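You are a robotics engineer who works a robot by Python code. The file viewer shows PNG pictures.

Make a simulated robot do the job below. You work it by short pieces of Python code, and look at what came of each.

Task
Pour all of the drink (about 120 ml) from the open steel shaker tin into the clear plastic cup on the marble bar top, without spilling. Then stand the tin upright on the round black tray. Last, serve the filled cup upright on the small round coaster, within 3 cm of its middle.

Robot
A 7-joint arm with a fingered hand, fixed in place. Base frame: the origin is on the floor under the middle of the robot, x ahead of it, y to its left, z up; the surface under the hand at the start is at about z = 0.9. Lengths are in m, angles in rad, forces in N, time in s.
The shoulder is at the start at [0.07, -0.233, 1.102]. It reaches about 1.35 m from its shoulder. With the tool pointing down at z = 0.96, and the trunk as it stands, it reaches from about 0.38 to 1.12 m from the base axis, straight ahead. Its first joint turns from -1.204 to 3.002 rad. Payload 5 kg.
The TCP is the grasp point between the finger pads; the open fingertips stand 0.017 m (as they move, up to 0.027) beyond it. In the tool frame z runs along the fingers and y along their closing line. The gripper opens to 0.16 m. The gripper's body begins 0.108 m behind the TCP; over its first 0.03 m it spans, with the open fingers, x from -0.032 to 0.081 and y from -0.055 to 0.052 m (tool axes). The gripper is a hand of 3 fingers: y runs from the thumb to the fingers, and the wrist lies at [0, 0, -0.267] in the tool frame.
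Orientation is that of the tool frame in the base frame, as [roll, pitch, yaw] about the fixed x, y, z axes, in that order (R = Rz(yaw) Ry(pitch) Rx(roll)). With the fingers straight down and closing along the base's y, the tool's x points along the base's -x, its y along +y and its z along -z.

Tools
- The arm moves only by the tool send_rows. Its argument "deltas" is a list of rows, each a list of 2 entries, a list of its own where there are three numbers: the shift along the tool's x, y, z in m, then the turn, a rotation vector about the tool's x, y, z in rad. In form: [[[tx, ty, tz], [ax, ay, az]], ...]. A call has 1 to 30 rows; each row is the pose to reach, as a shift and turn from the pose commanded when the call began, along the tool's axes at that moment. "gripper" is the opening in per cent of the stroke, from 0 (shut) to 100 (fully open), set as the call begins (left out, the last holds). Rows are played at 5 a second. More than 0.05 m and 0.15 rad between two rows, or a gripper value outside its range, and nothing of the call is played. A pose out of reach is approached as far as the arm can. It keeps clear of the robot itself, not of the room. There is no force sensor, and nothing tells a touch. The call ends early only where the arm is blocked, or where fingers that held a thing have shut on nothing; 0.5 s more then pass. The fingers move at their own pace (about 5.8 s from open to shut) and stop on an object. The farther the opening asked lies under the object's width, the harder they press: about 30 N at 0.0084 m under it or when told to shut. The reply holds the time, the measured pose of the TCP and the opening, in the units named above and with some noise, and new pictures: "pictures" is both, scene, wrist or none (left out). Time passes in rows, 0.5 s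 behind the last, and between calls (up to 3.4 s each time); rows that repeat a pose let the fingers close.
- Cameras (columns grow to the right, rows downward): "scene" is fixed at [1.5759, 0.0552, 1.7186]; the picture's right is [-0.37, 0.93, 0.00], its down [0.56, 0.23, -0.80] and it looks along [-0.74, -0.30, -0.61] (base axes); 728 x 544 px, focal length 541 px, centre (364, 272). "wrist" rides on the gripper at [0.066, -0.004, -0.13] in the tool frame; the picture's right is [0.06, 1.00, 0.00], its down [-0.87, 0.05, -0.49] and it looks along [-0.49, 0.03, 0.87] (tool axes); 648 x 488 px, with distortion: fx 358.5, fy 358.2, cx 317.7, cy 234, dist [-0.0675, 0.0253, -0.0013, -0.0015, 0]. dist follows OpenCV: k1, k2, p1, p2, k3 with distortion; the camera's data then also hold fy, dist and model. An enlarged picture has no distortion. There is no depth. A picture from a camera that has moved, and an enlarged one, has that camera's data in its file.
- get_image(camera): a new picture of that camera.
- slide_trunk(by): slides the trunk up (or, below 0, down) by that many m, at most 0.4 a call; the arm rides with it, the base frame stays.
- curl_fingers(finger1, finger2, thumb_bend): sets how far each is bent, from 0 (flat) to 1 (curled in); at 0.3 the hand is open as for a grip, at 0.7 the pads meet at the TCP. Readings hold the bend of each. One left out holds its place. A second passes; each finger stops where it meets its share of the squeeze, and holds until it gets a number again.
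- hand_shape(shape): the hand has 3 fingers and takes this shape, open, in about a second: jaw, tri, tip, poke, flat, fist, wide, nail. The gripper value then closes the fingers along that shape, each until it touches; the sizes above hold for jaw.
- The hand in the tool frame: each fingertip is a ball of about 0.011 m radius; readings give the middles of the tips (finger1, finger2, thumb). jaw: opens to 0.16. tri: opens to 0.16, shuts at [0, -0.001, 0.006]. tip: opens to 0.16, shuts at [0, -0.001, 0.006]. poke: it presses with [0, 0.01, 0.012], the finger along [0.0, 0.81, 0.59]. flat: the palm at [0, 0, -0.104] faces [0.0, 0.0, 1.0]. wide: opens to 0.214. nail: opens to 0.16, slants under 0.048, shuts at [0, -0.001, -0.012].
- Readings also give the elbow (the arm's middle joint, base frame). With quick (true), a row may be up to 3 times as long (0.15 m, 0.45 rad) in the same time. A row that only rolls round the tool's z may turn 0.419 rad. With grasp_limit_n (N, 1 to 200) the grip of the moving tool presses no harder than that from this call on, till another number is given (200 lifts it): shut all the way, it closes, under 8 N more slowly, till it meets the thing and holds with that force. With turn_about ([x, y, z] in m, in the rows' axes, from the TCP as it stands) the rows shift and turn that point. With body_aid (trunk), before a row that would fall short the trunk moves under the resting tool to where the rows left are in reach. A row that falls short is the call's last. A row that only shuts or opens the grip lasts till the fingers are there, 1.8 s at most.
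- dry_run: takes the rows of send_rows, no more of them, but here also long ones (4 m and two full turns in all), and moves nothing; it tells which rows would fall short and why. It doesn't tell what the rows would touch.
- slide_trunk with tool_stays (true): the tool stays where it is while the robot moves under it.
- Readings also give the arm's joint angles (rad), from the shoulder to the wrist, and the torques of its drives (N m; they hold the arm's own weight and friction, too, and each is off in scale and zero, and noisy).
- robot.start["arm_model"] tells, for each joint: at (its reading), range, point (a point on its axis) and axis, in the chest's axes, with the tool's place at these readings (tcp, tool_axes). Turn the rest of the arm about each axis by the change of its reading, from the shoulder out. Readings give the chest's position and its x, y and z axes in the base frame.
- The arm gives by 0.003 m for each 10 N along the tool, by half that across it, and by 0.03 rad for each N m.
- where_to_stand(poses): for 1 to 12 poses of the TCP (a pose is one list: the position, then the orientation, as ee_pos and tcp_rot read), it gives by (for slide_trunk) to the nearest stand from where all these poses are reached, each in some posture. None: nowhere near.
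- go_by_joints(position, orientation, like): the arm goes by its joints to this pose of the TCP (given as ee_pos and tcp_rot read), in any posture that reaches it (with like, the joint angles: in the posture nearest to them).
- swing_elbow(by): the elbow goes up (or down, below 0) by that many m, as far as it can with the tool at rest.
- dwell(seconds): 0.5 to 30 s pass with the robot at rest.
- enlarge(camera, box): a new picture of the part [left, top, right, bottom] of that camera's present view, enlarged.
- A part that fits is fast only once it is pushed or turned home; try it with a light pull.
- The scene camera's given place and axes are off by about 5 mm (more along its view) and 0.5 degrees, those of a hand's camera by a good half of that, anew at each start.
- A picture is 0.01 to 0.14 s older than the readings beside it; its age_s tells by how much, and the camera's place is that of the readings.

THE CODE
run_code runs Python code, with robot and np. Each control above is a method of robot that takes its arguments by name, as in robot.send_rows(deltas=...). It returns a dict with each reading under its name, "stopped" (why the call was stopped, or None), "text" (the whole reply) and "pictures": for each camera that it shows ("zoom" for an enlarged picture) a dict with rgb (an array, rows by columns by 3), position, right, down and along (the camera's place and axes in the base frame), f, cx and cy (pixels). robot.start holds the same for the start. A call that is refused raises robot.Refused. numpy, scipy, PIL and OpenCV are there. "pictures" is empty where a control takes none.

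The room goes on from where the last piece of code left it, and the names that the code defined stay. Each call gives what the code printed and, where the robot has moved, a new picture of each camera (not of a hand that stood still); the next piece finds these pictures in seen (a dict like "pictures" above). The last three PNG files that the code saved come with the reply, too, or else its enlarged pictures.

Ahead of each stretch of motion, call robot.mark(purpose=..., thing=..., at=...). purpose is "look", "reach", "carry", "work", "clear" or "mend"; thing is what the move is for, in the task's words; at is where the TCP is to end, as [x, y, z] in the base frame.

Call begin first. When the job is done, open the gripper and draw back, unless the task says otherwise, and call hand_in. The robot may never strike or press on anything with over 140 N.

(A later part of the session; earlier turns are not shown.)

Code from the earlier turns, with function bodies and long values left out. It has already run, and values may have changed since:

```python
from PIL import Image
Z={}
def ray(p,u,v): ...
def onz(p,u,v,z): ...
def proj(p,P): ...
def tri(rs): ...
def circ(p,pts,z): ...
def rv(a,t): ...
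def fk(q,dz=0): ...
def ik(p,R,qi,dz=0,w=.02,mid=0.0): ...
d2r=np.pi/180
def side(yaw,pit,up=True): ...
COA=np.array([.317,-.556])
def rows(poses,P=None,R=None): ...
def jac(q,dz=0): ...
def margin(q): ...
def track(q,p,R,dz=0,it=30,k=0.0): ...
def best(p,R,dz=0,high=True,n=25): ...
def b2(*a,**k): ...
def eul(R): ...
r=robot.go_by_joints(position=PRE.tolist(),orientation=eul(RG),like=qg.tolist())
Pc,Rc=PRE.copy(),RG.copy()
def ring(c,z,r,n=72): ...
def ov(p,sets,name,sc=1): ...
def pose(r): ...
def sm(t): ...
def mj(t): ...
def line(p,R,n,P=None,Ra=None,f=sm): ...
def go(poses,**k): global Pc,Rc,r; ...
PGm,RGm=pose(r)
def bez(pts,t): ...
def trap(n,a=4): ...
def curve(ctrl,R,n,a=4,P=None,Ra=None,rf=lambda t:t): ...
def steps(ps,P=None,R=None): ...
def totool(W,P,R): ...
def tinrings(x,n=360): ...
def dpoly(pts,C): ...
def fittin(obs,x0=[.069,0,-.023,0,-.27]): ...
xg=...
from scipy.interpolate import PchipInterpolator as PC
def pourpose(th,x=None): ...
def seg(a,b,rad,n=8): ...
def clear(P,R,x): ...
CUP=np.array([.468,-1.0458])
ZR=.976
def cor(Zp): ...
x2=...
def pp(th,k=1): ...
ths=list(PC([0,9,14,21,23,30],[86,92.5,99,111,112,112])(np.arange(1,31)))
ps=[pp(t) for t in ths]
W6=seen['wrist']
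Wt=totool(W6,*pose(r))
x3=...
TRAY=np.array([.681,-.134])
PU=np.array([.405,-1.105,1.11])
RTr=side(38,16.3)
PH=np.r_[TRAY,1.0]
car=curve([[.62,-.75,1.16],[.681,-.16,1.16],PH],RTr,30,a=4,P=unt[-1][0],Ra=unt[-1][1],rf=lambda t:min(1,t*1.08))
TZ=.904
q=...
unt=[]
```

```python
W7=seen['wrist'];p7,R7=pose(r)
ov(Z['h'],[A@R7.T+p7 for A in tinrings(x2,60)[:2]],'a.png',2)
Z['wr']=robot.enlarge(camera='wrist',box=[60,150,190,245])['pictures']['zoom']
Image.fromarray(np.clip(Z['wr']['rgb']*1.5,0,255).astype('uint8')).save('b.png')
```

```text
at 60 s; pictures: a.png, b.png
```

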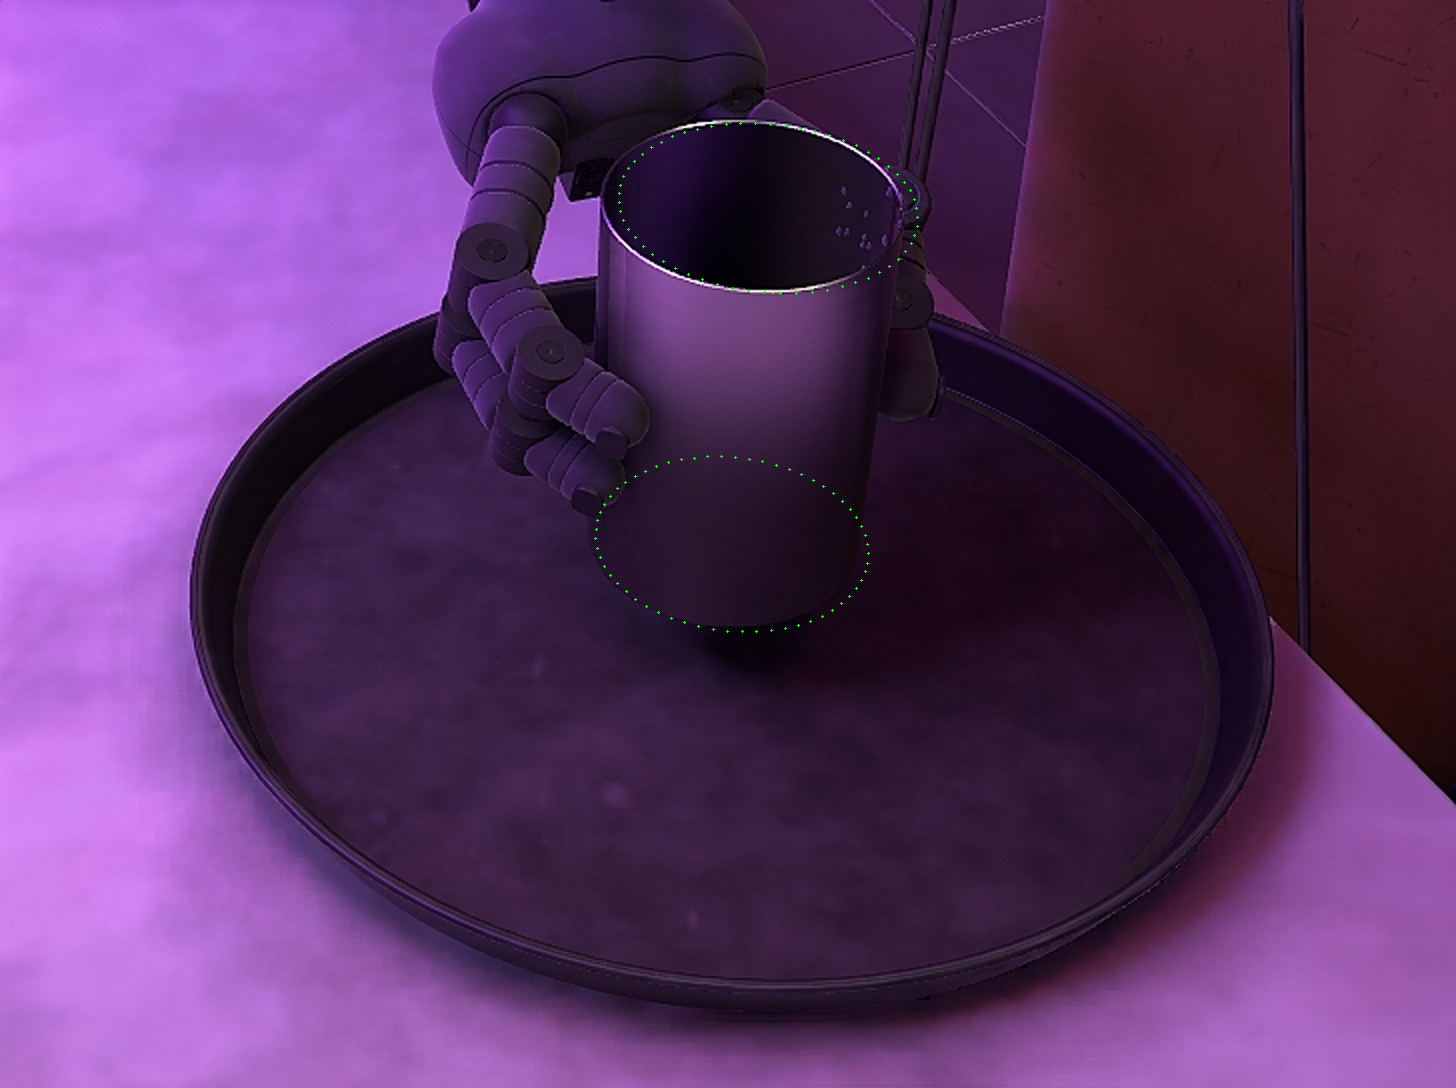

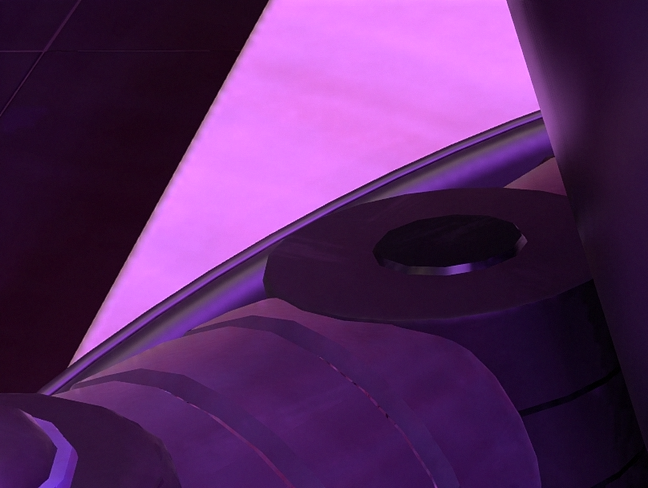

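```python
Zc=dict(Z['h']);Zc['cx']-=6;Zc['cy']-=1
trim=np.array([(190,600),(270,415),(420,318),(1000,338),(1200,487),(1274,660),(1180,855),(780,996),(500,943),(260,775)])/2
tfl=np.array([(247,620),(310,480),(440,388),(1000,428),(1150,550),(1207,700),(1140,862)])/2
for z in (.916,.92,.924,.928):
    c,e=circ(Zc,trim,z)
    print(z,c,e,[round(np.linalg.norm(onz(Z['wr'],u,v,z)[:2]-c[:2]),4) for u,v in[(72,365),(200,277),(380,178),(540,110)]],'floor',round(z-.02,3),circ(Zc,tfl,z-.02))
print([ (z,circ(W7,[(518,116),(545,107),(601,135),(575,146),(540,138),(580,117)],z)) for z in(.912,.917,.922)])
print((tinrings(x2)[1]@R7.T+p7)[:,2].mean(),(tinrings(xg)[1]@RGm.T+PGm)[:,2].mean())
```

```text
0.916 [ 0.6741 -0.1329  0.1756] 0.0024 [np.float64(0.1845), np.float64(0.1861), np.float64(0.188), np.float64(0.1898)] floor 0.896 (array([ 0.6743, -0.1328,  0.1574]), np.float64(0.0013))
0.92 [ 0.6786 -0.1319  0.1747] 0.0023 [np.float64(0.1798), np.float64(0.1805), np.float64(0.1813), np.float64(0.1821)] floor 0.9 (array([ 0.6787, -0.1319,  0.1567]), np.float64(0.0013))
0.924 [ 0.6831 -0.131   0.1738] 0.0023 [np.float64(0.1754), np.float64(0.1753), np.float64(0.1749), np.float64(0.1748)] floor 0.904 (array([ 0.6831, -0.1309,  0.1559]), np.float64(0.0013))
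0.928 [ 0.6876 -0.1301  0.1729] 0.0023 [np.float64(0.1713), np.float64(0.1703), np.float64(0.1688), np.float64(0.1676)] floor 0.908 (array([ 0.6875, -0.13  ,  0.1551]), np.float64(0.0013))
[(0.912, (array([ 1.0854, -0.188 ,  0.0495]), np.float64(0.0035))), (0.917, (array([ 1.0724, -0.1882,  0.0482]), np.float64(0.0034))), (0.922, (array([ 1.0595, -0.1884,  0.0469]), np.float64(0.0033)))]
0.9382203408764315 0.9019589043384807
at 60 s; pictures: none, as the robot has not moved
```

```python
PD=np.r_[TRAY,.9685]
robot.mark(purpose='carry',thing='empty tin to the round black tray',at=PD.tolist())
go(line(PD,side(38,16.6),8,f=lambda t:1-(1-sm(t))**1.4))
Z['h']=robot.enlarge(camera='scene',box=[375,240,495,340])['pictures']['zoom']
Image.fromarray(np.clip((Z['h']['rgb']/255.)**.6*255,0,255).astype('uint8')).save('b.png')
```

```text
t: 61.8
ee_pos: [0.681, -0.1338, 0.9687]
tcp_rot: [-3.128, -1.281, 0.654]
finger_gap: 0.0787
shape: jaw
bend: [0.52, 0.5, 0.5]
fingertips: [[0.0157, 0.0471, 0.0055], [-0.0156, 0.0498, 0.0061], [-0.0004, -0.0539, 0.0045]]
joint angles: [-0.18, 0.539, -0.213, 2.073, -0.435, -0.281, 2.098]
joint torques: [14.94, 16.69, 9.63, 19.75, 1.99, 2.1, 0.05]
elbow: [0.0186, -0.5148, 1.0173]
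joints allow a turn about the tool's z of: [1.047, -5.236]
trunk travel left (down, up): [-0.892, 0.048]
chest position: [0.0035, -0.0071, 1.5018]
chest axes: [[1.0, 0.0, -0.0019], [0.0, 1.0, 0.004], [0.0019, -0.004, 1.0]]
stopped None err [0.     0.0002 0.0002] [0.003  0.0024 0.0038]
at 62 s; pictures: scene, wrist, b.png
```

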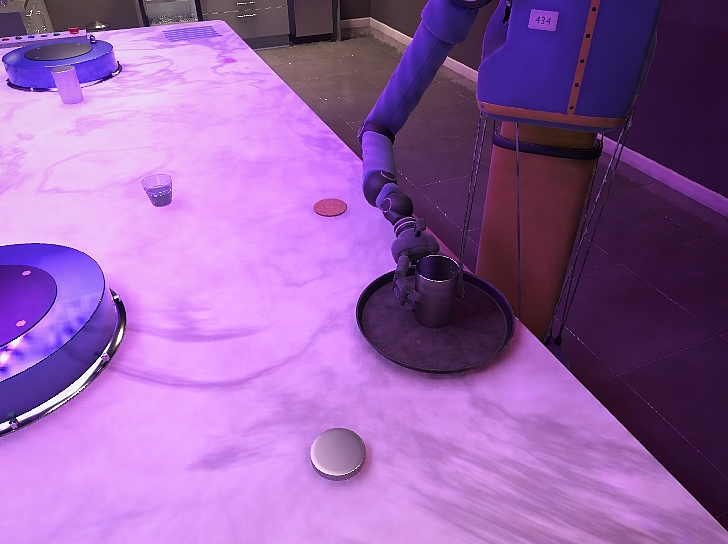

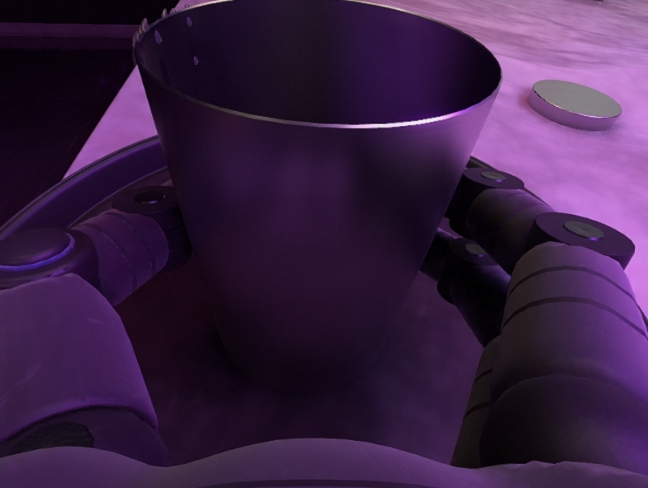

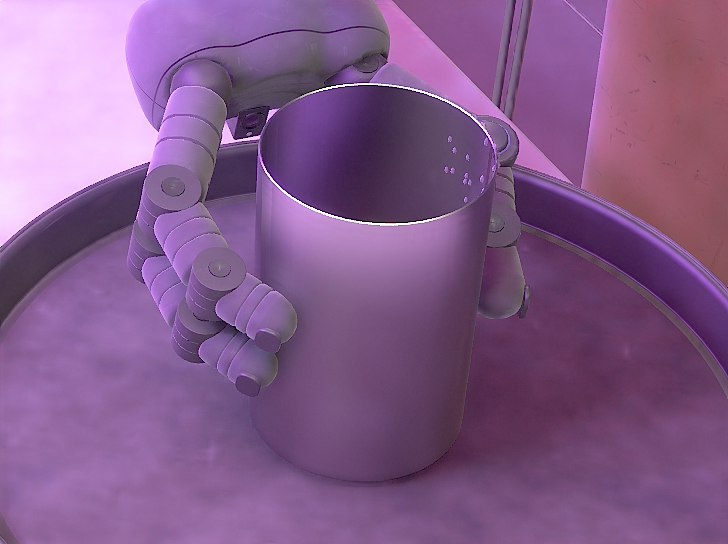

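```python
PD=np.r_[TRAY,.966]
go(line(PD,Rc,2))
qn=np.array(r['joint angles'])
def sim(ps,q,k=.05):
    out=[]
    for P,R in ps:
        q,e=track(q,P,R,.4,k=k);out.append((q,e,fk(q,.4)[2]))
    return out
for yc,yo,pit in [(-30,0,25),(-15,10,25),(-10,20,25),(-10,20,18),(-15,35,25),(-10,20,35)]:
    A=(PD-.13*Rc[:,2]+[0,0,.04],Rc);Rg=side(yc,pit);G=np.r_[CUP,.947];B=(G-.15*Rg[:,2],Rg);Ro=side(yo,pit);E=np.r_[COA,.947]
    wp=[(Pc,Rc),A,B,(G,Rg),(E+[0,0,.04],Ro),(E,Ro),(E-.14*Ro[:,2]+[0,0,.03],Ro)]
    q=qn;print(yc,yo,pit)
    for a,b in zip(wp,wp[1:]):
        o=sim(line(b[0],b[1],12,a[0],a[1]),q);q=o[-1][0]
        print('   ',q.round(2),'el',o[-1][2][3].round(2),'m',round(min(margin(x[0]).min() for x in o),2))
    print(robot.dry_run(deltas=rows(wp[1:]))['text'].split('\n')[0])
```

```text
t: 62.5
ee_pos: [0.6808, -0.1341, 0.9682]
tcp_rot: [-3.132, -1.281, 0.657]
finger_gap: 0.0787
shape: jaw
bend: [0.52, 0.5, 0.5]
fingertips: [[0.0157, 0.0471, 0.0055], [-0.0156, 0.0498, 0.0061], [-0.0004, -0.0539, 0.0045]]
joint angles: [-0.18, 0.539, -0.213, 2.072, -0.433, -0.279, 2.094]
joint torques: [10.12, 18.37, 8.22, 15.42, 1.25, 0.72, 0.04]
elbow: [0.0186, -0.5148, 1.0173]
joints allow a turn about the tool's z of: [1.047, -5.236]
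trunk travel left (down, up): [-0.892, 0.048]
chest position: [0.003, -0.0069, 1.5019]
chest axes: [[1.0, 0.0, -0.0015], [0.0, 1.0, 0.0039], [0.0015, -0.0039, 1.0]]
stopped None err [-0.0002 -0.0001  0.0022] [0.0021 0.0017 0.003 ]
-30 0 25
    [-0.44  0.71  0.    2.3  -0.43 -0.21  2.24] el [-0.08 -0.6   1.1 ] m 0.22
    [-0.95  0.6   0.93  1.79 -0.29 -0.14  2.61] el [-0.28 -0.58  1.23] m 0.13
    [-0.67  0.74  0.74  1.49 -0.28 -0.12  2.53] el [-0.15 -0.63  1.17] m 0.21
    [-1.1   0.26  0.72  2.29 -0.41 -0.01  2.23] el [-0.4  -0.4   1.23] m 0.05
    [-0.99  0.16  0.75  2.22 -0.54  0.    2.13] el [-0.37 -0.35  1.18] m 0.06
    [-1.14 -0.03  1.04  2.33 -0.76  0.21  2.19] el [-0.43 -0.25  1.25] m 0.01
every row is in reach
-15 10 25
    [-0.44  0.71  0.    2.3  -0.43 -0.21  2.24] el [-0.08 -0.6   1.1 ] m 0.22
    [-1.01  0.7   0.98  1.58 -0.42  0.24  2.53] el [-0.26 -0.62  1.27] m 0.09
    [-0.7   0.83  0.75  1.35 -0.42  0.19  2.45] el [-0.14 -0.67  1.21] m 0.16
    [-1.09  0.32  0.78  2.23 -0.56  0.13  2.21] el [-0.38 -0.44  1.24] m 0.06
    [-0.98  0.23  0.8   2.15 -0.7   0.13  2.11] el [-0.36 -0.39  1.18] m 0.07
    [-1.1   0.08  1.12  2.23 -0.92  0.34  2.14] el [-0.42 -0.31  1.23] m 0.05
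every row is in reach
-10 20 25
    [-0.44  0.71  0.    2.3  -0.43 -0.21  2.24] el [-0.08 -0.6   1.1 ] m 0.22
    [-1.02  0.75  0.98  1.49 -0.47  0.36  2.48] el [-0.25 -0.64  1.28] m 0.08
    [-0.71  0.87  0.74  1.29 -0.46  0.3   2.42] el [-0.13 -0.68  1.22] m 0.15
    [-1.1   0.42  0.81  2.16 -0.65  0.27  2.17] el [-0.37 -0.49  1.25] m 0.04
    [-0.98  0.34  0.82  2.09 -0.8   0.25  2.06] el [-0.35 -0.45  1.19] m 0.06
    [-1.08  0.22  1.14  2.13 -1.04  0.45  2.07] el [-0.4  -0.39  1.24] m 0.06
every row is in reach
-10 20 18
    [-0.44  0.71  0.    2.3  -0.43 -0.21  2.24] el [-0.08 -0.6   1.1 ] m 0.22
    [-0.96  0.71  0.92  1.44 -0.36  0.47  2.45] el [-0.25 -0.62  1.25] m 0.11
    [-0.67  0.84  0.71  1.26 -0.36  0.4   2.4 ] el [-0.13 -0.67  1.2 ] m 0.2
    [-1.12  0.43  0.74  2.11 -0.53  0.4   2.13] el [-0.37 -0.49  1.26] m 0.03
    [-1.01  0.35  0.76  2.04 -0.68  0.39  2.03] el [-0.35 -0.45  1.2 ] m 0.04
    [-1.12  0.23  1.04  2.04 -0.92  0.59  2.  ] el [-0.41 -0.39  1.25] m 0.02
every row is in reach
-15 35 25
    [-0.44  0.71  0.    2.3  -0.43 -0.21  2.24] el [-0.08 -0.6   1.1 ] m 0.22
    [-1.01  0.7   0.98  1.58 -0.42  0.24  2.53] el [-0.26 -0.62  1.27] m 0.09
    [-0.7   0.83  0.75  1.35 -0.42  0.19  2.45] el [-0.14 -0.67  1.21] m 0.16
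    [-1.14  0.6   0.81  2.06 -0.74  0.46  2.08] el [-0.33 -0.57  1.29] m 0.01
    [-1.    0.52  0.8   1.99 -0.91  0.42  1.97] el [-0.31 -0.54  1.22] m 0.03
    [-1.1   0.45  1.11  1.96 -1.17  0.61  1.91] el [-0.36 -0.51  1.26] m 0.05
every row is in reach
-10 20 35
    [-0.44  0.71  0.    2.3  -0.43 -0.21  2.24] el [-0.08 -0.6   1.1 ] m 0.22
    [-1.07  0.82  1.07  1.54 -0.64  0.22  2.55] el [-0.24 -0.67  1.31] m 0.04
    [-0.73  0.93  0.77  1.31 -0.61  0.17  2.46] el [-0.12 -0.7   1.25] m 0.1
    [-1.07  0.44  0.88  2.23 -0.82  0.08  2.25] el [-0.35 -0.5   1.24] m 0.07
    [-0.94  0.35  0.88  2.16 -0.95  0.05  2.14] el [-0.33 -0.45  1.18] m 0.09
    [-1.05  0.26  1.24  2.24 -1.17  0.27  2.21] el [-0.39 -0.41  1.23] m 0.09
every row is in reach
at 63 s; pictures: scene, wrist
```

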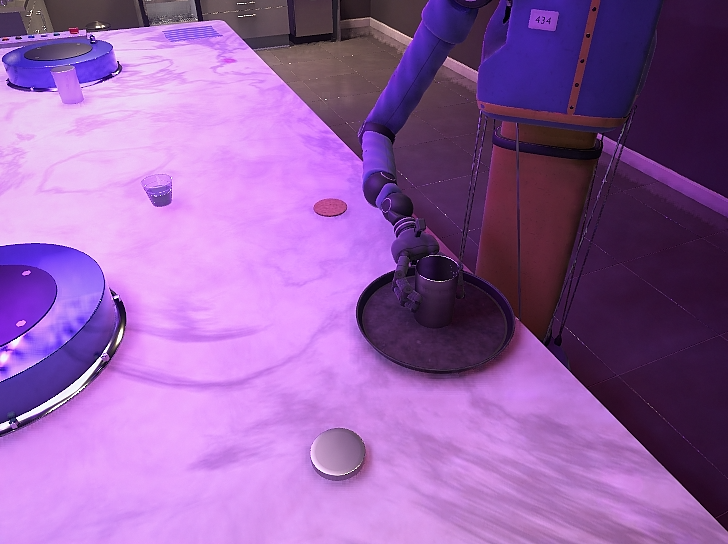

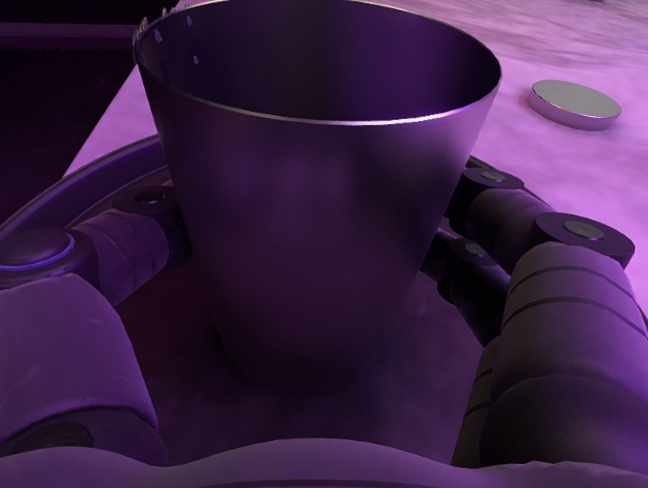

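```python
Pa=PD+[0,0,.0022];A=Pa-.115*Rc[:,2]+[0,0,.01]
robot.mark(purpose='clear',thing='tin on the round black tray',at=A.tolist())
go([(Pa,Rc)]*6+line(A,Rc,7,Pa,Rc),gripper=82)
Rg=side(-18,18);G=np.r_[CUP,.947];B=G-.13*Rg[:,2]+[0,0,.01]
if r['stopped'] is None:
    robot.mark(purpose='reach',thing='filled clear plastic cup',at=G.tolist())
    ps=curve([[.42,-.40,1.06],[.30,-.92,1.04],B],Rg,24,a=4);print(steps(ps));go(ps)
Z['h']=robot.enlarge(camera='scene',box=[120,125,260,230])['pictures']['zoom']
p8,R8=pose(r)
ov(Z['h'],[np.array(r['fingertips'])@R8.T+p8],'b.png',2)
```

```text
t: 65.5
ee_pos: [0.5943, -0.2029, 1.0128]
tcp_rot: [-3.127, -1.279, 0.653]
finger_gap: 0.1311
shape: jaw
bend: [0.37, 0.37, 0.37]
fingertips: [[0.0152, 0.0756, 0.0058], [-0.0148, 0.0759, 0.007], [0.0006, -0.0781, 0.0053]]
joint angles: [-0.403, 0.672, -0.047, 2.244, -0.429, -0.211, 2.189]
joint torques: [4.96, 21.43, 9.47, 16.61, 1.86, 1.47, -0.04]
elbow: [-0.0709, -0.5774, 1.0804]
joints allow a turn about the tool's z of: [0.873, -5.236]
trunk travel left (down, up): [-0.892, 0.048]
chest position: [0.0018, -0.0071, 1.5023]
chest axes: [[1.0, 0.0001, -0.001], [-0.0001, 1.0, 0.0045], [0.001, -0.0045, 1.0]]
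stopped None err [ 0.0001 -0.001   0.0017] [0.002  0.0042 0.0038]
(np.float64(0.04100795610008229), 0.04627818273383563)
t: 71.5
ee_pos: [0.3498, -1.0076, 0.9962]
tcp_rot: [-3.123, -1.257, -0.326]
finger_gap: 0.1312
shape: jaw
bend: [0.37, 0.37, 0.37]
fingertips: [[0.0152, 0.0756, 0.0058], [-0.0148, 0.0759, 0.007], [0.0006, -0.0781, 0.0053]]
joint angles: [-0.747, 0.545, 1.054, 1.574, -0.576, 0.178, 2.325]
joint torques: [-15.45, 31.56, 17.66, 12.98, 2.19, 1.19, 0.06]
elbow: [-0.2289, -0.5512, 1.1475]
joints allow a turn about the tool's z of: [1.047, -5.585]
trunk travel left (down, up): [-0.892, 0.048]
chest position: [-0.0012, -0.0092, 1.5013]
chest axes: [[1.0, 0.0, 0.0005], [0.0, 1.0, 0.0062], [-0.0005, -0.0062, 1.0]]
stopped None err [-0.0006 -0.     -0.001 ] [ 0.0053 -0.0022  0.0058]
at 72 s; pictures: scene, wrist, b.png
```

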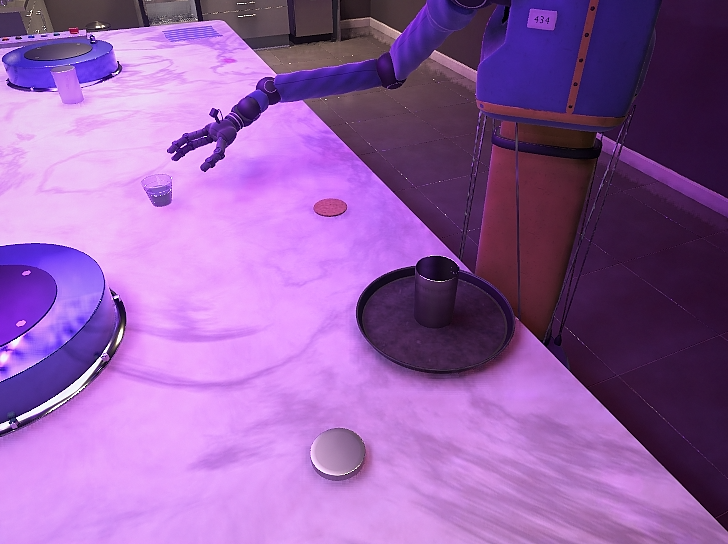

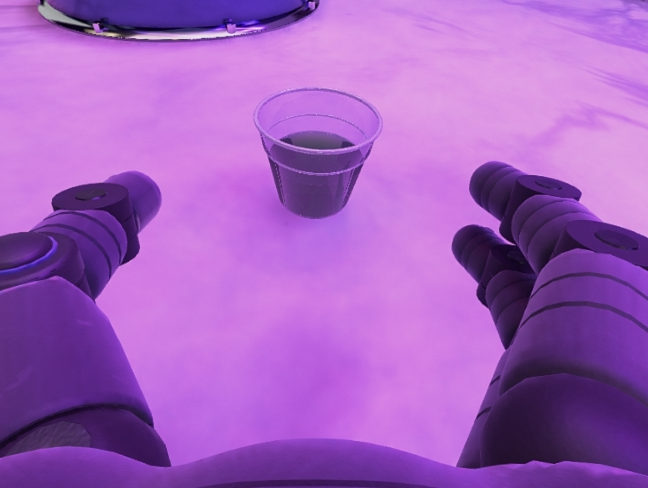

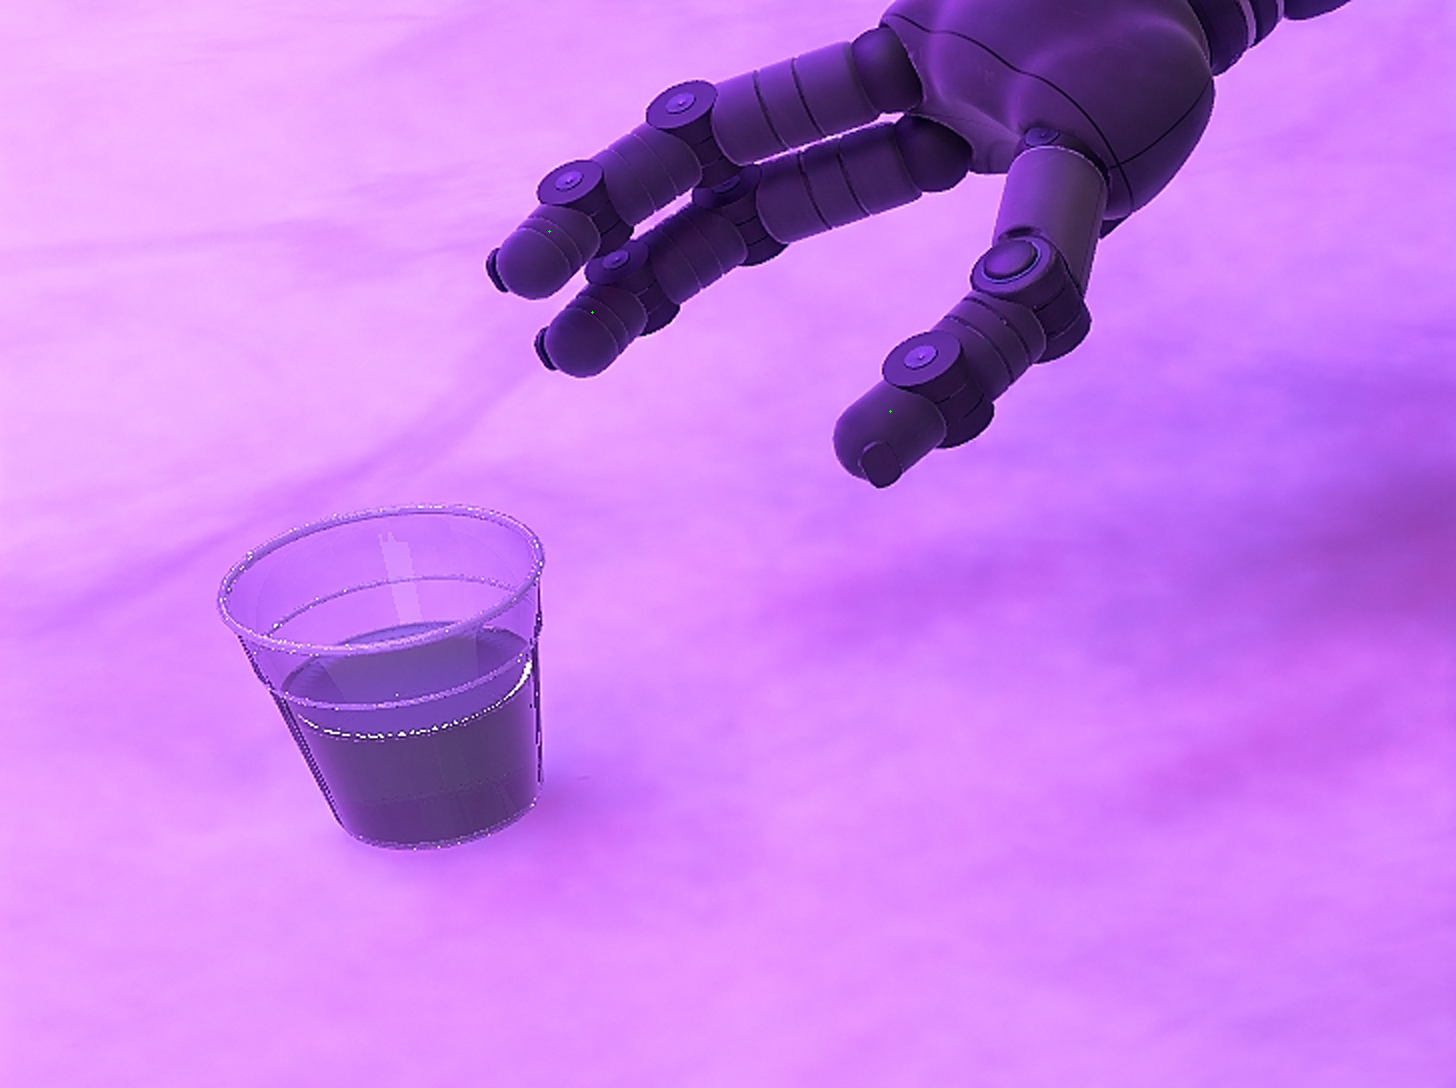

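```python
Z['wc']=robot.enlarge(camera='wrist',box=[215,75,420,230])['pictures']['zoom']
ov(Z['wc'],[ring(CUP,.975,.0446),ring(CUP,.904,.029)],'a.png',2)
for z in (.97,.973,.976,.98):print(z,circ(seen['wrist'],[(253,117),(315,87),(383,124),(318,155),(275,143),(362,147)],z))
```

```text
0.97 (array([ 0.4731, -1.0458,  0.0457]), np.float64(0.001))
0.973 (array([ 0.468 , -1.0441,  0.0447]), np.float64(0.0009))
0.976 (array([ 0.4629, -1.0424,  0.0436]), np.float64(0.0009))
0.98 (array([ 0.4561, -1.0401,  0.0422]), np.float64(0.0009))
at 72 s; pictures: a.png
```

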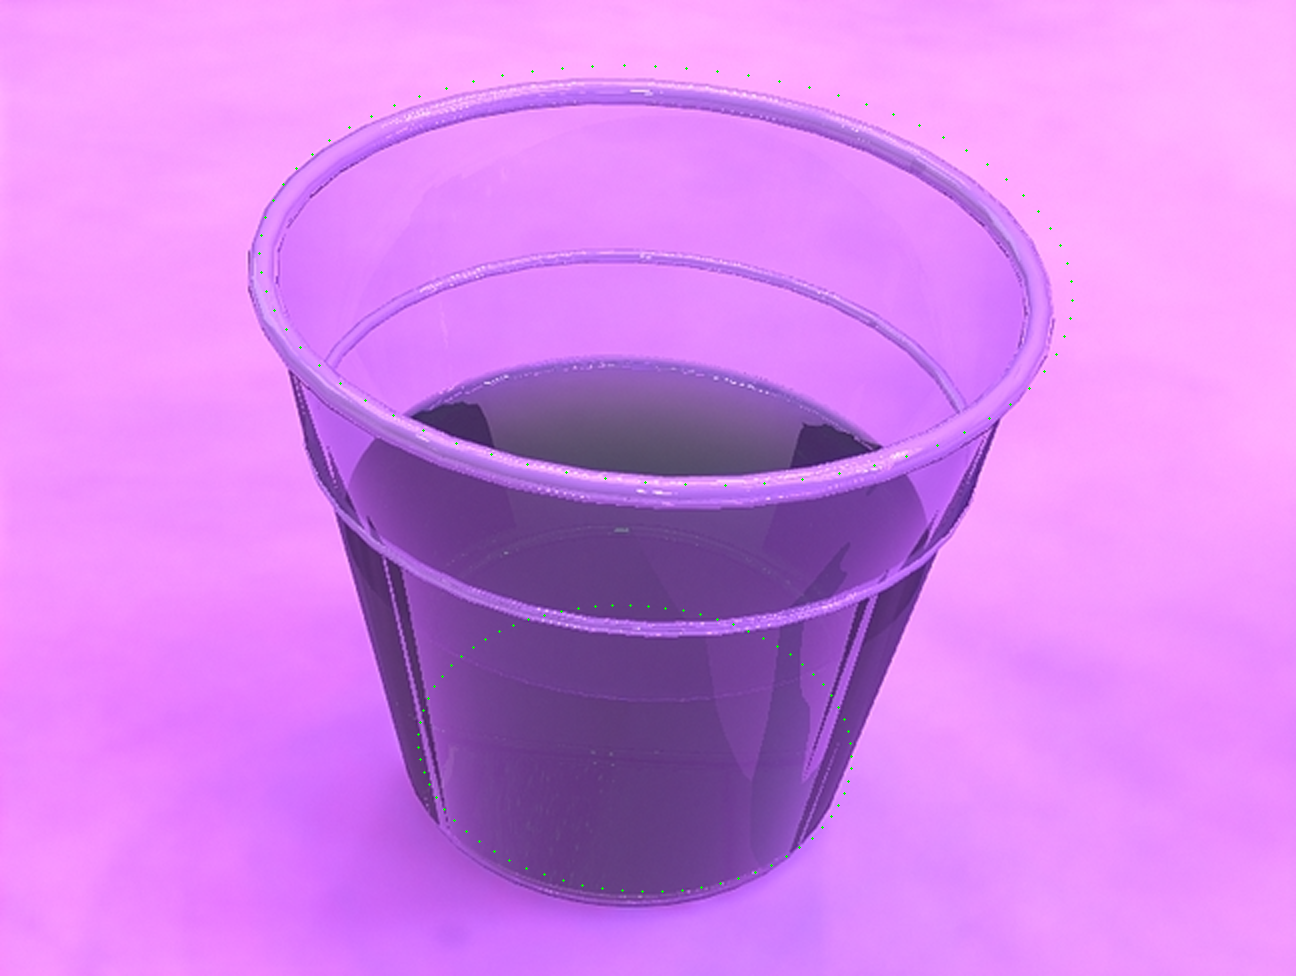

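```python
CUP=np.array([.468,-1.0441]);fw=np.array([np.cos(-18*d2r),np.sin(-18*d2r),0])
G=np.r_[CUP,.9455]-.001*fw+.001*Rg[:,1]
robot.mark(purpose='reach',thing='filled clear plastic cup',at=G.tolist())
go(line(G,Rg,9),gripper=68,pictures='wrist')
ov(r['pictures']['wrist'],[ring(CUP,.973,.0446),ring(CUP,.902,.029)],'a.png',2)
Z['h']=robot.enlarge(camera='scene',box=[115,140,235,230])['pictures']['zoom'];Image.fromarray(Z['h']['rgb']).save('b.png')
```

```text
t: 74.4
ee_pos: [0.4658, -1.0453, 0.9465]
tcp_rot: [-3.128, -1.255, -0.326]
finger_gap: 0.1045
shape: jaw
bend: [0.43, 0.43, 0.45]
fingertips: [[0.0151, 0.0645, 0.0071], [-0.015, 0.0649, 0.0064], [0.0005, -0.0666, 0.005]]
joint angles: [-0.546, 0.672, 0.869, 1.365, -0.51, 0.161, 2.269]
joint torques: [-4.62, 40.91, 16.05, 13.5, 2.02, 1.37, 0.06]
elbow: [-0.1299, -0.603, 1.1283]
joints allow a turn about the tool's z of: [1.571, -6.283]
trunk travel left (down, up): [-0.892, 0.048]
chest position: [-0.0002, -0.0098, 1.5028]
chest axes: [[1.0, 0.0, -0.0003], [0.0, 1.0, 0.0065], [0.0003, -0.0065, 1.0]]
stopped None err [-0.0009 -0.0006  0.001 ] [0.0045 0.0002 0.0011]
at 74 s; pictures: scene, wrist, a.png, b.png
```

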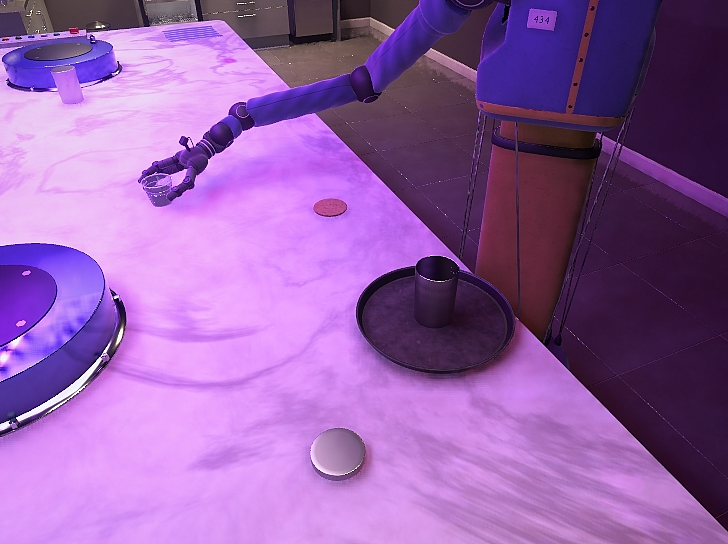

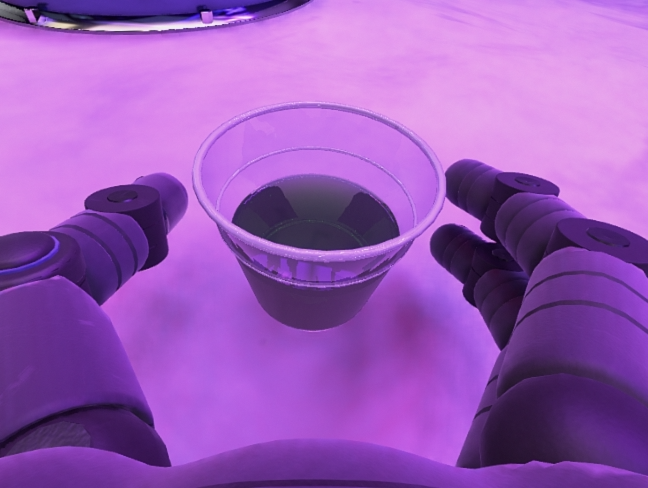

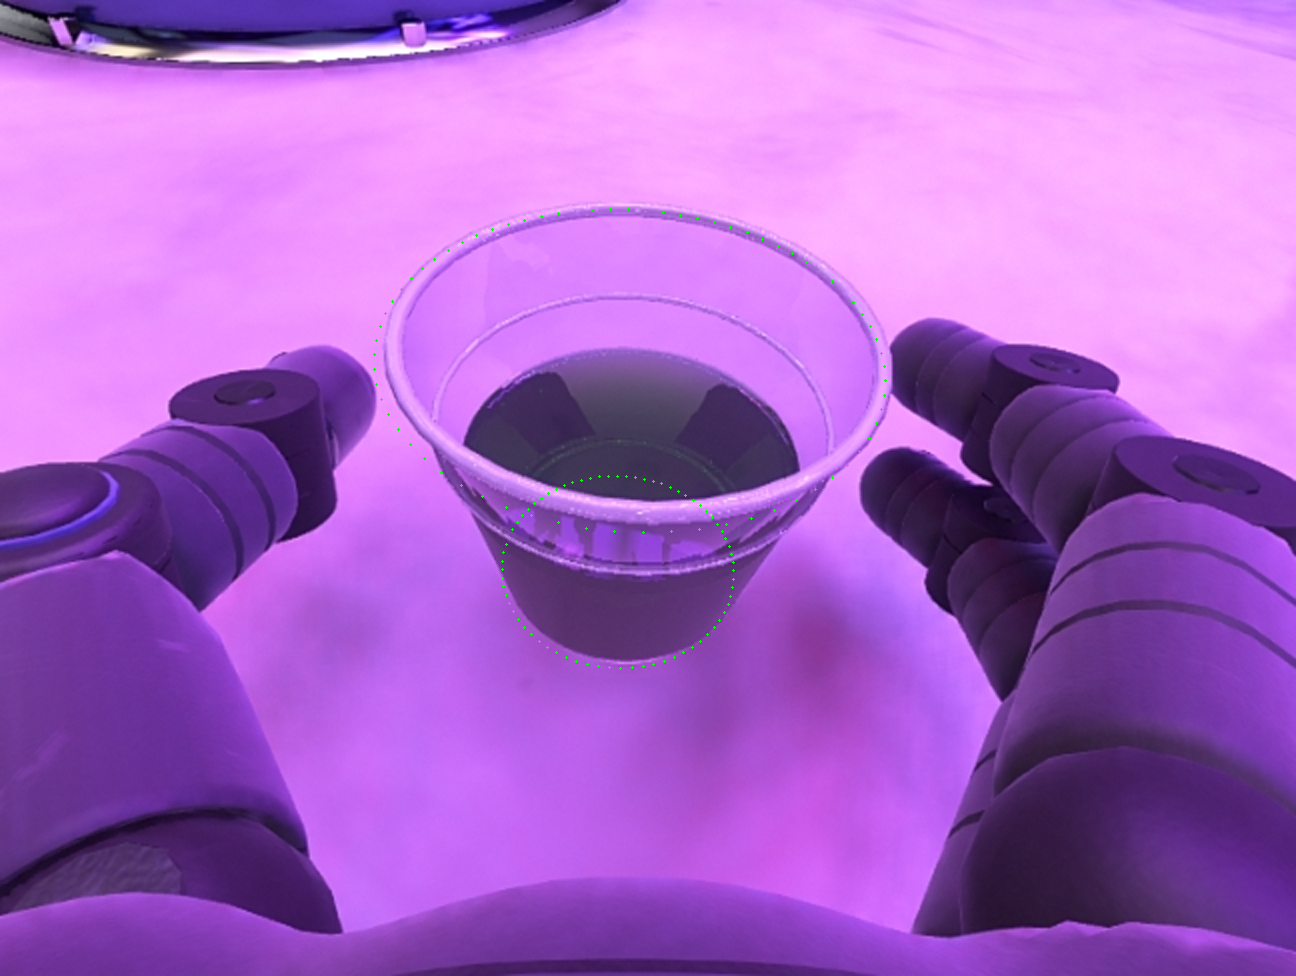

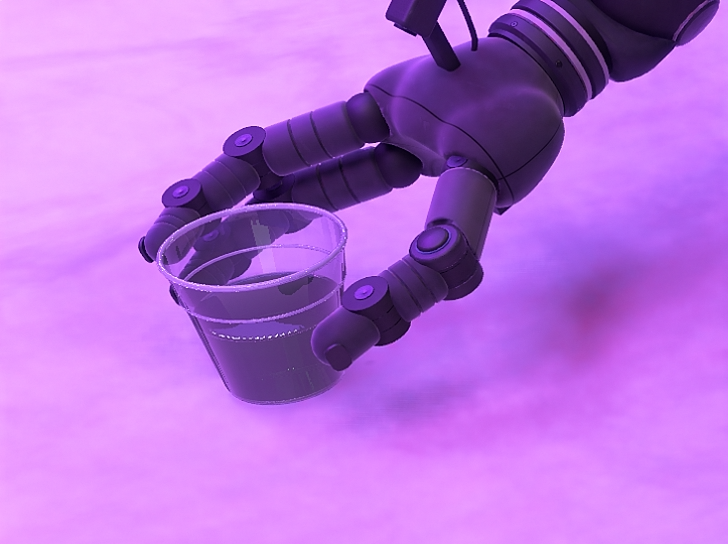

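```python
G=G+.003*fw-[0,0,.002]
go(line(G,Rg,3)+[(G,Rg)]*10,gripper=0,grasp_limit_n=5,pictures='wrist')
WC=r['pictures']['wrist'];pC,RC=pose(r)
Z['h']=robot.enlarge(camera='scene',box=[115,140,235,230])['pictures']['zoom']
```

```text
t: 79.0
ee_pos: [0.4685, -1.0468, 0.945]
tcp_rot: [-3.128, -1.257, -0.326]
finger_gap: 0.068
shape: jaw
bend: [0.52, 0.55, 0.53]
fingertips: [[0.0151, 0.0463, 0.0063], [-0.0149, 0.0426, 0.0065], [0.0006, -0.0464, 0.0049]]
joint angles: [-0.539, 0.675, 0.864, 1.354, -0.51, 0.164, 2.265]
joint torques: [-4.95, 40.19, 14.54, 12.42, 1.73, 0.81, 0.05]
elbow: [-0.1265, -0.6086, 1.1313]
joints allow a turn about the tool's z of: [1.571, -6.283]
trunk travel left (down, up): [-0.892, 0.048]
chest position: [-0.0005, -0.0093, 1.5028]
chest axes: [[1.0, 0.0, 0.0], [0.0, 1.0, 0.0062], [0.0, -0.0062, 1.0]]
stopped None err [-0.0011 -0.0011  0.0015] [ 0.0039 -0.0017  0.0011]
at 79 s; pictures: scene, wrist, 072_zoom.png
```

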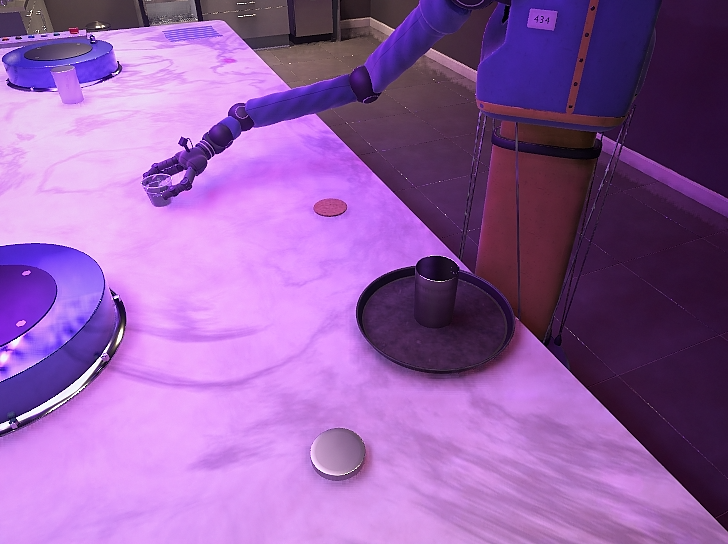

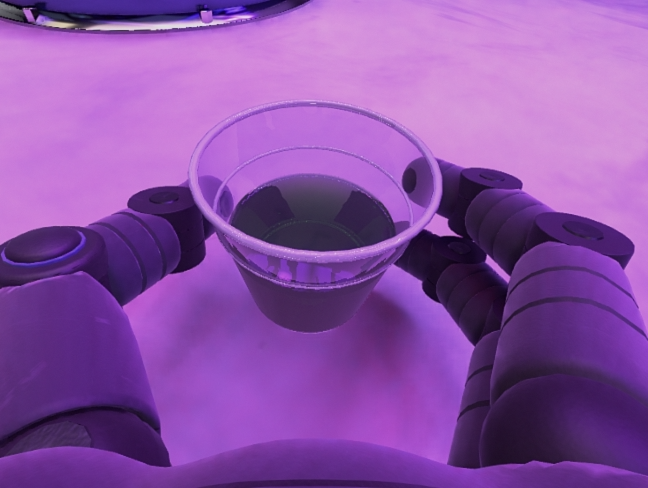

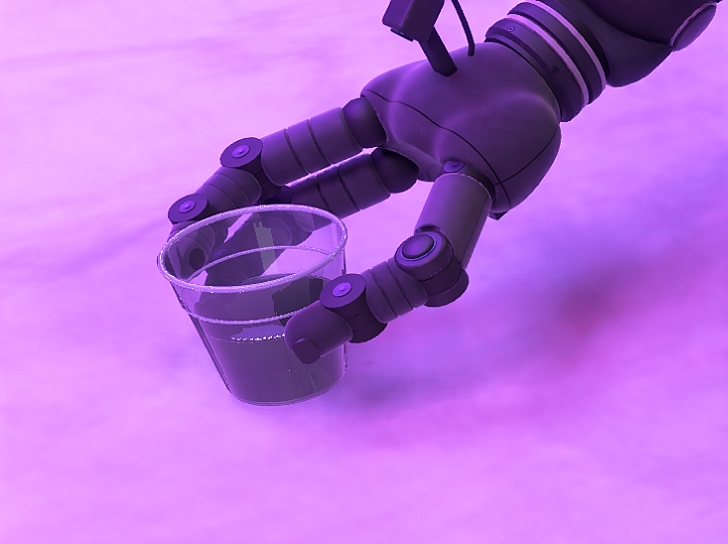

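```python
COA=np.array([.3155,-.5555]);Ro=side(8,18)
robot.mark(purpose='carry',thing='filled cup to the small round coaster',at=[*COA,.947])
go(curve([G+[0,0,.025],G+[-.005,.015,.035]],Rg,7,a=3.5),pictures='wrist')
Image.fromarray(np.hstack([WC['rgb'][70:360,150:480],r['pictures']['wrist']['rgb'][70:360,150:480]])).resize((1320,580),Image.BICUBIC).save('a.png')
Z['h']=robot.enlarge(camera='scene',box=[115,135,235,225])['pictures']['zoom'];Image.fromarray(Z['h']['rgb']).save('b.png')
```

```text
t: 80.9
ee_pos: [0.465, -1.0291, 0.9782]
tcp_rot: [-3.126, -1.254, -0.326]
finger_gap: 0.068
shape: jaw
bend: [0.52, 0.55, 0.53]
fingertips: [[0.0151, 0.0463, 0.0063], [-0.0149, 0.0426, 0.0065], [0.0006, -0.0464, 0.0049]]
joint angles: [-0.576, 0.654, 0.915, 1.456, -0.532, 0.106, 2.304]
joint torques: [-5.37, 41.25, 17.94, 13.92, 2.46, 1.57, 0.0]
elbow: [-0.1423, -0.5981, 1.1341]
joints allow a turn about the tool's z of: [1.396, -5.934]
trunk travel left (down, up): [-0.892, 0.048]
chest position: [-0.0002, -0.0099, 1.5028]
chest axes: [[1.0, 0.0, -0.0002], [0.0, 1.0, 0.0066], [0.0002, -0.0066, 1.0]]
stopped None err [ 0.0004  0.0016 -0.0003] [0.0054 0.001  0.003 ]
at 81 s; pictures: scene, wrist, a.png, b.png
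```

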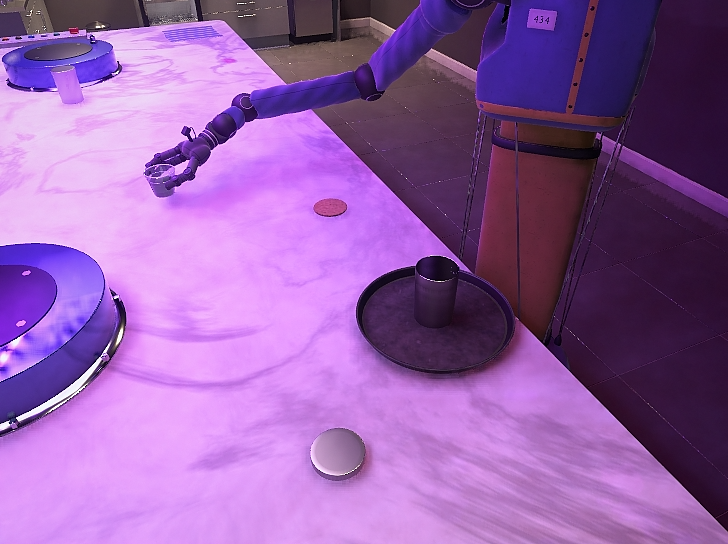

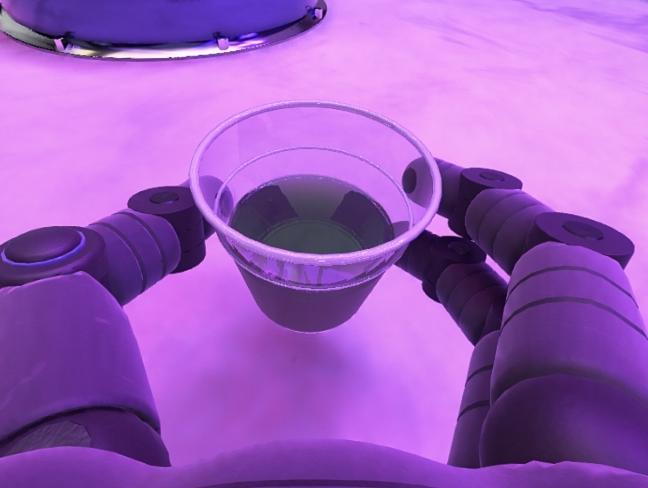

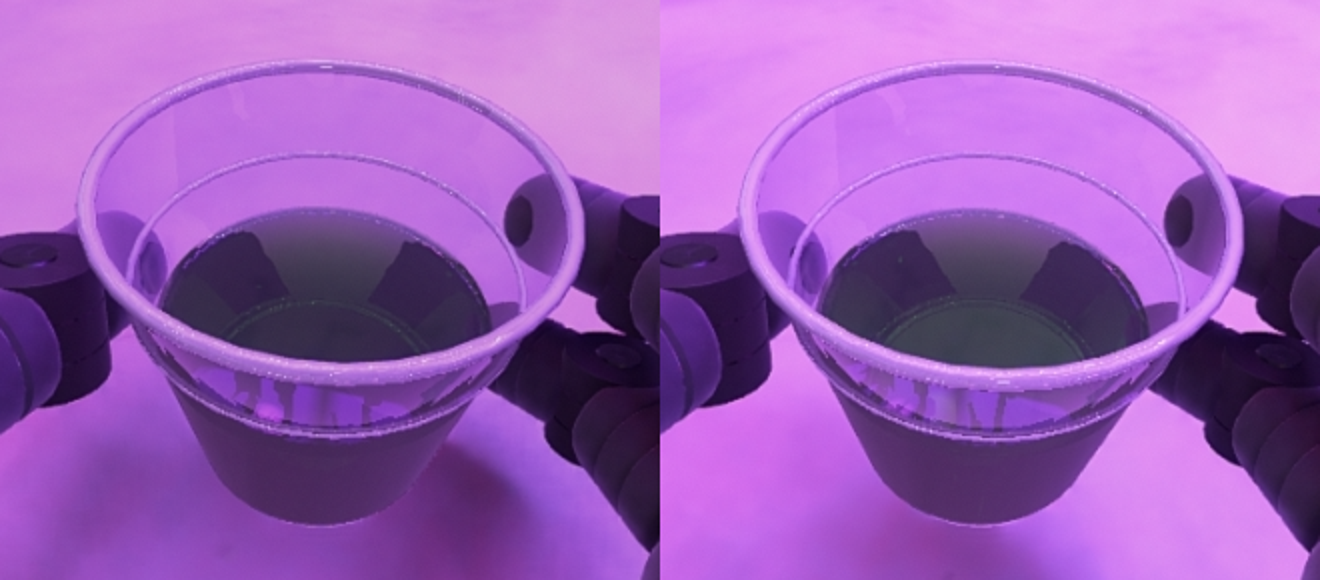

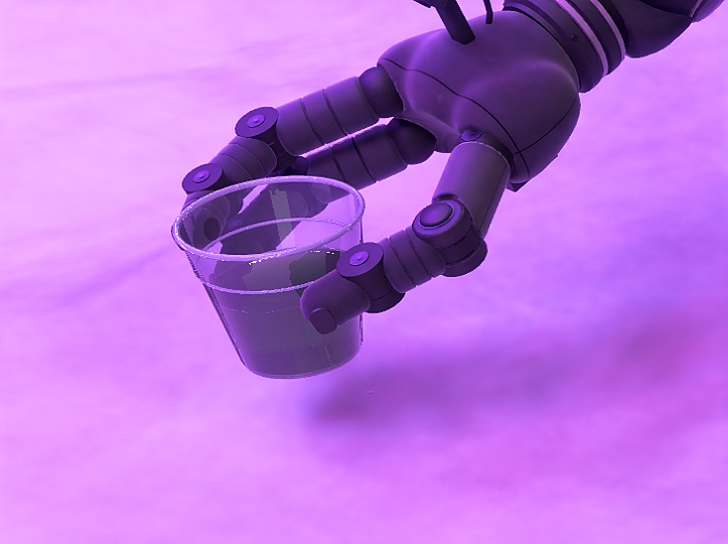

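```python
Ro=side(9,18);E=np.r_[COA,.972]
ps=curve([[.39,-.79,1.005],E+[.005,-.015,.025],E],Ro,25,a=8);print(steps(ps))
d=robot.dry_run(deltas=rows(ps+[(np.r_[COA,.944],Ro),(np.r_[COA,.944]-.10*Ro[:,2]+[0,0,.09],Ro)]));print(d['text'])
if 'every row is in reach' in d['text']:
    go(ps,pictures='wrist')
    W9=r['pictures']['wrist'];p9,R9=pose(r)
    ov(W9,[ring(COA,.903,.0495)],'a.png',2)
    Z['h']=robot.enlarge(camera='scene',box=[275,145,395,235])['pictures']['zoom']
    ov(Z['h'],[np.array(r['fingertips'])@R9.T+p9],'b.png',2)
```

```text
(np.float64(0.026146843498978944), 0.024540756359149433)
every row is in reach
fingertips at the last pose, as now bent (base frame): [[0.239, -0.614, 1.078], [0.229, -0.612, 1.049], [0.219, -0.524, 1.064]]
t: 87.0
ee_pos: [0.3152, -0.5559, 0.9719]
tcp_rot: [3.133, -1.257, 0.167]
finger_gap: 0.068
shape: jaw
bend: [0.52, 0.55, 0.53]
fingertips: [[0.0151, 0.0463, 0.0063], [-0.0149, 0.0426, 0.0065], [0.0006, -0.0464, 0.0049]]
joint angles: [-0.942, 0.159, 0.846, 2.159, -0.712, 0.222, 2.072]
joint torques: [-23.75, 12.2, 12.14, 15.48, 1.83, 1.84, 0.07]
elbow: [-0.3597, -0.351, 1.1568]
joints allow a turn about the tool's z of: [0.873, -5.061]
trunk travel left (down, up): [-0.892, 0.048]
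chest position: [-0.0028, -0.0066, 1.5021]
chest axes: [[1.0, 0.0, 0.0012], [0.0, 1.0, 0.0043], [-0.0012, -0.0043, 1.0]]
stopped None err [-0.0003 -0.0004 -0.0001] [-0.0026 -0.0008  0.0017]
at 87 s; pictures: scene, wrist, a.png, b.png
```

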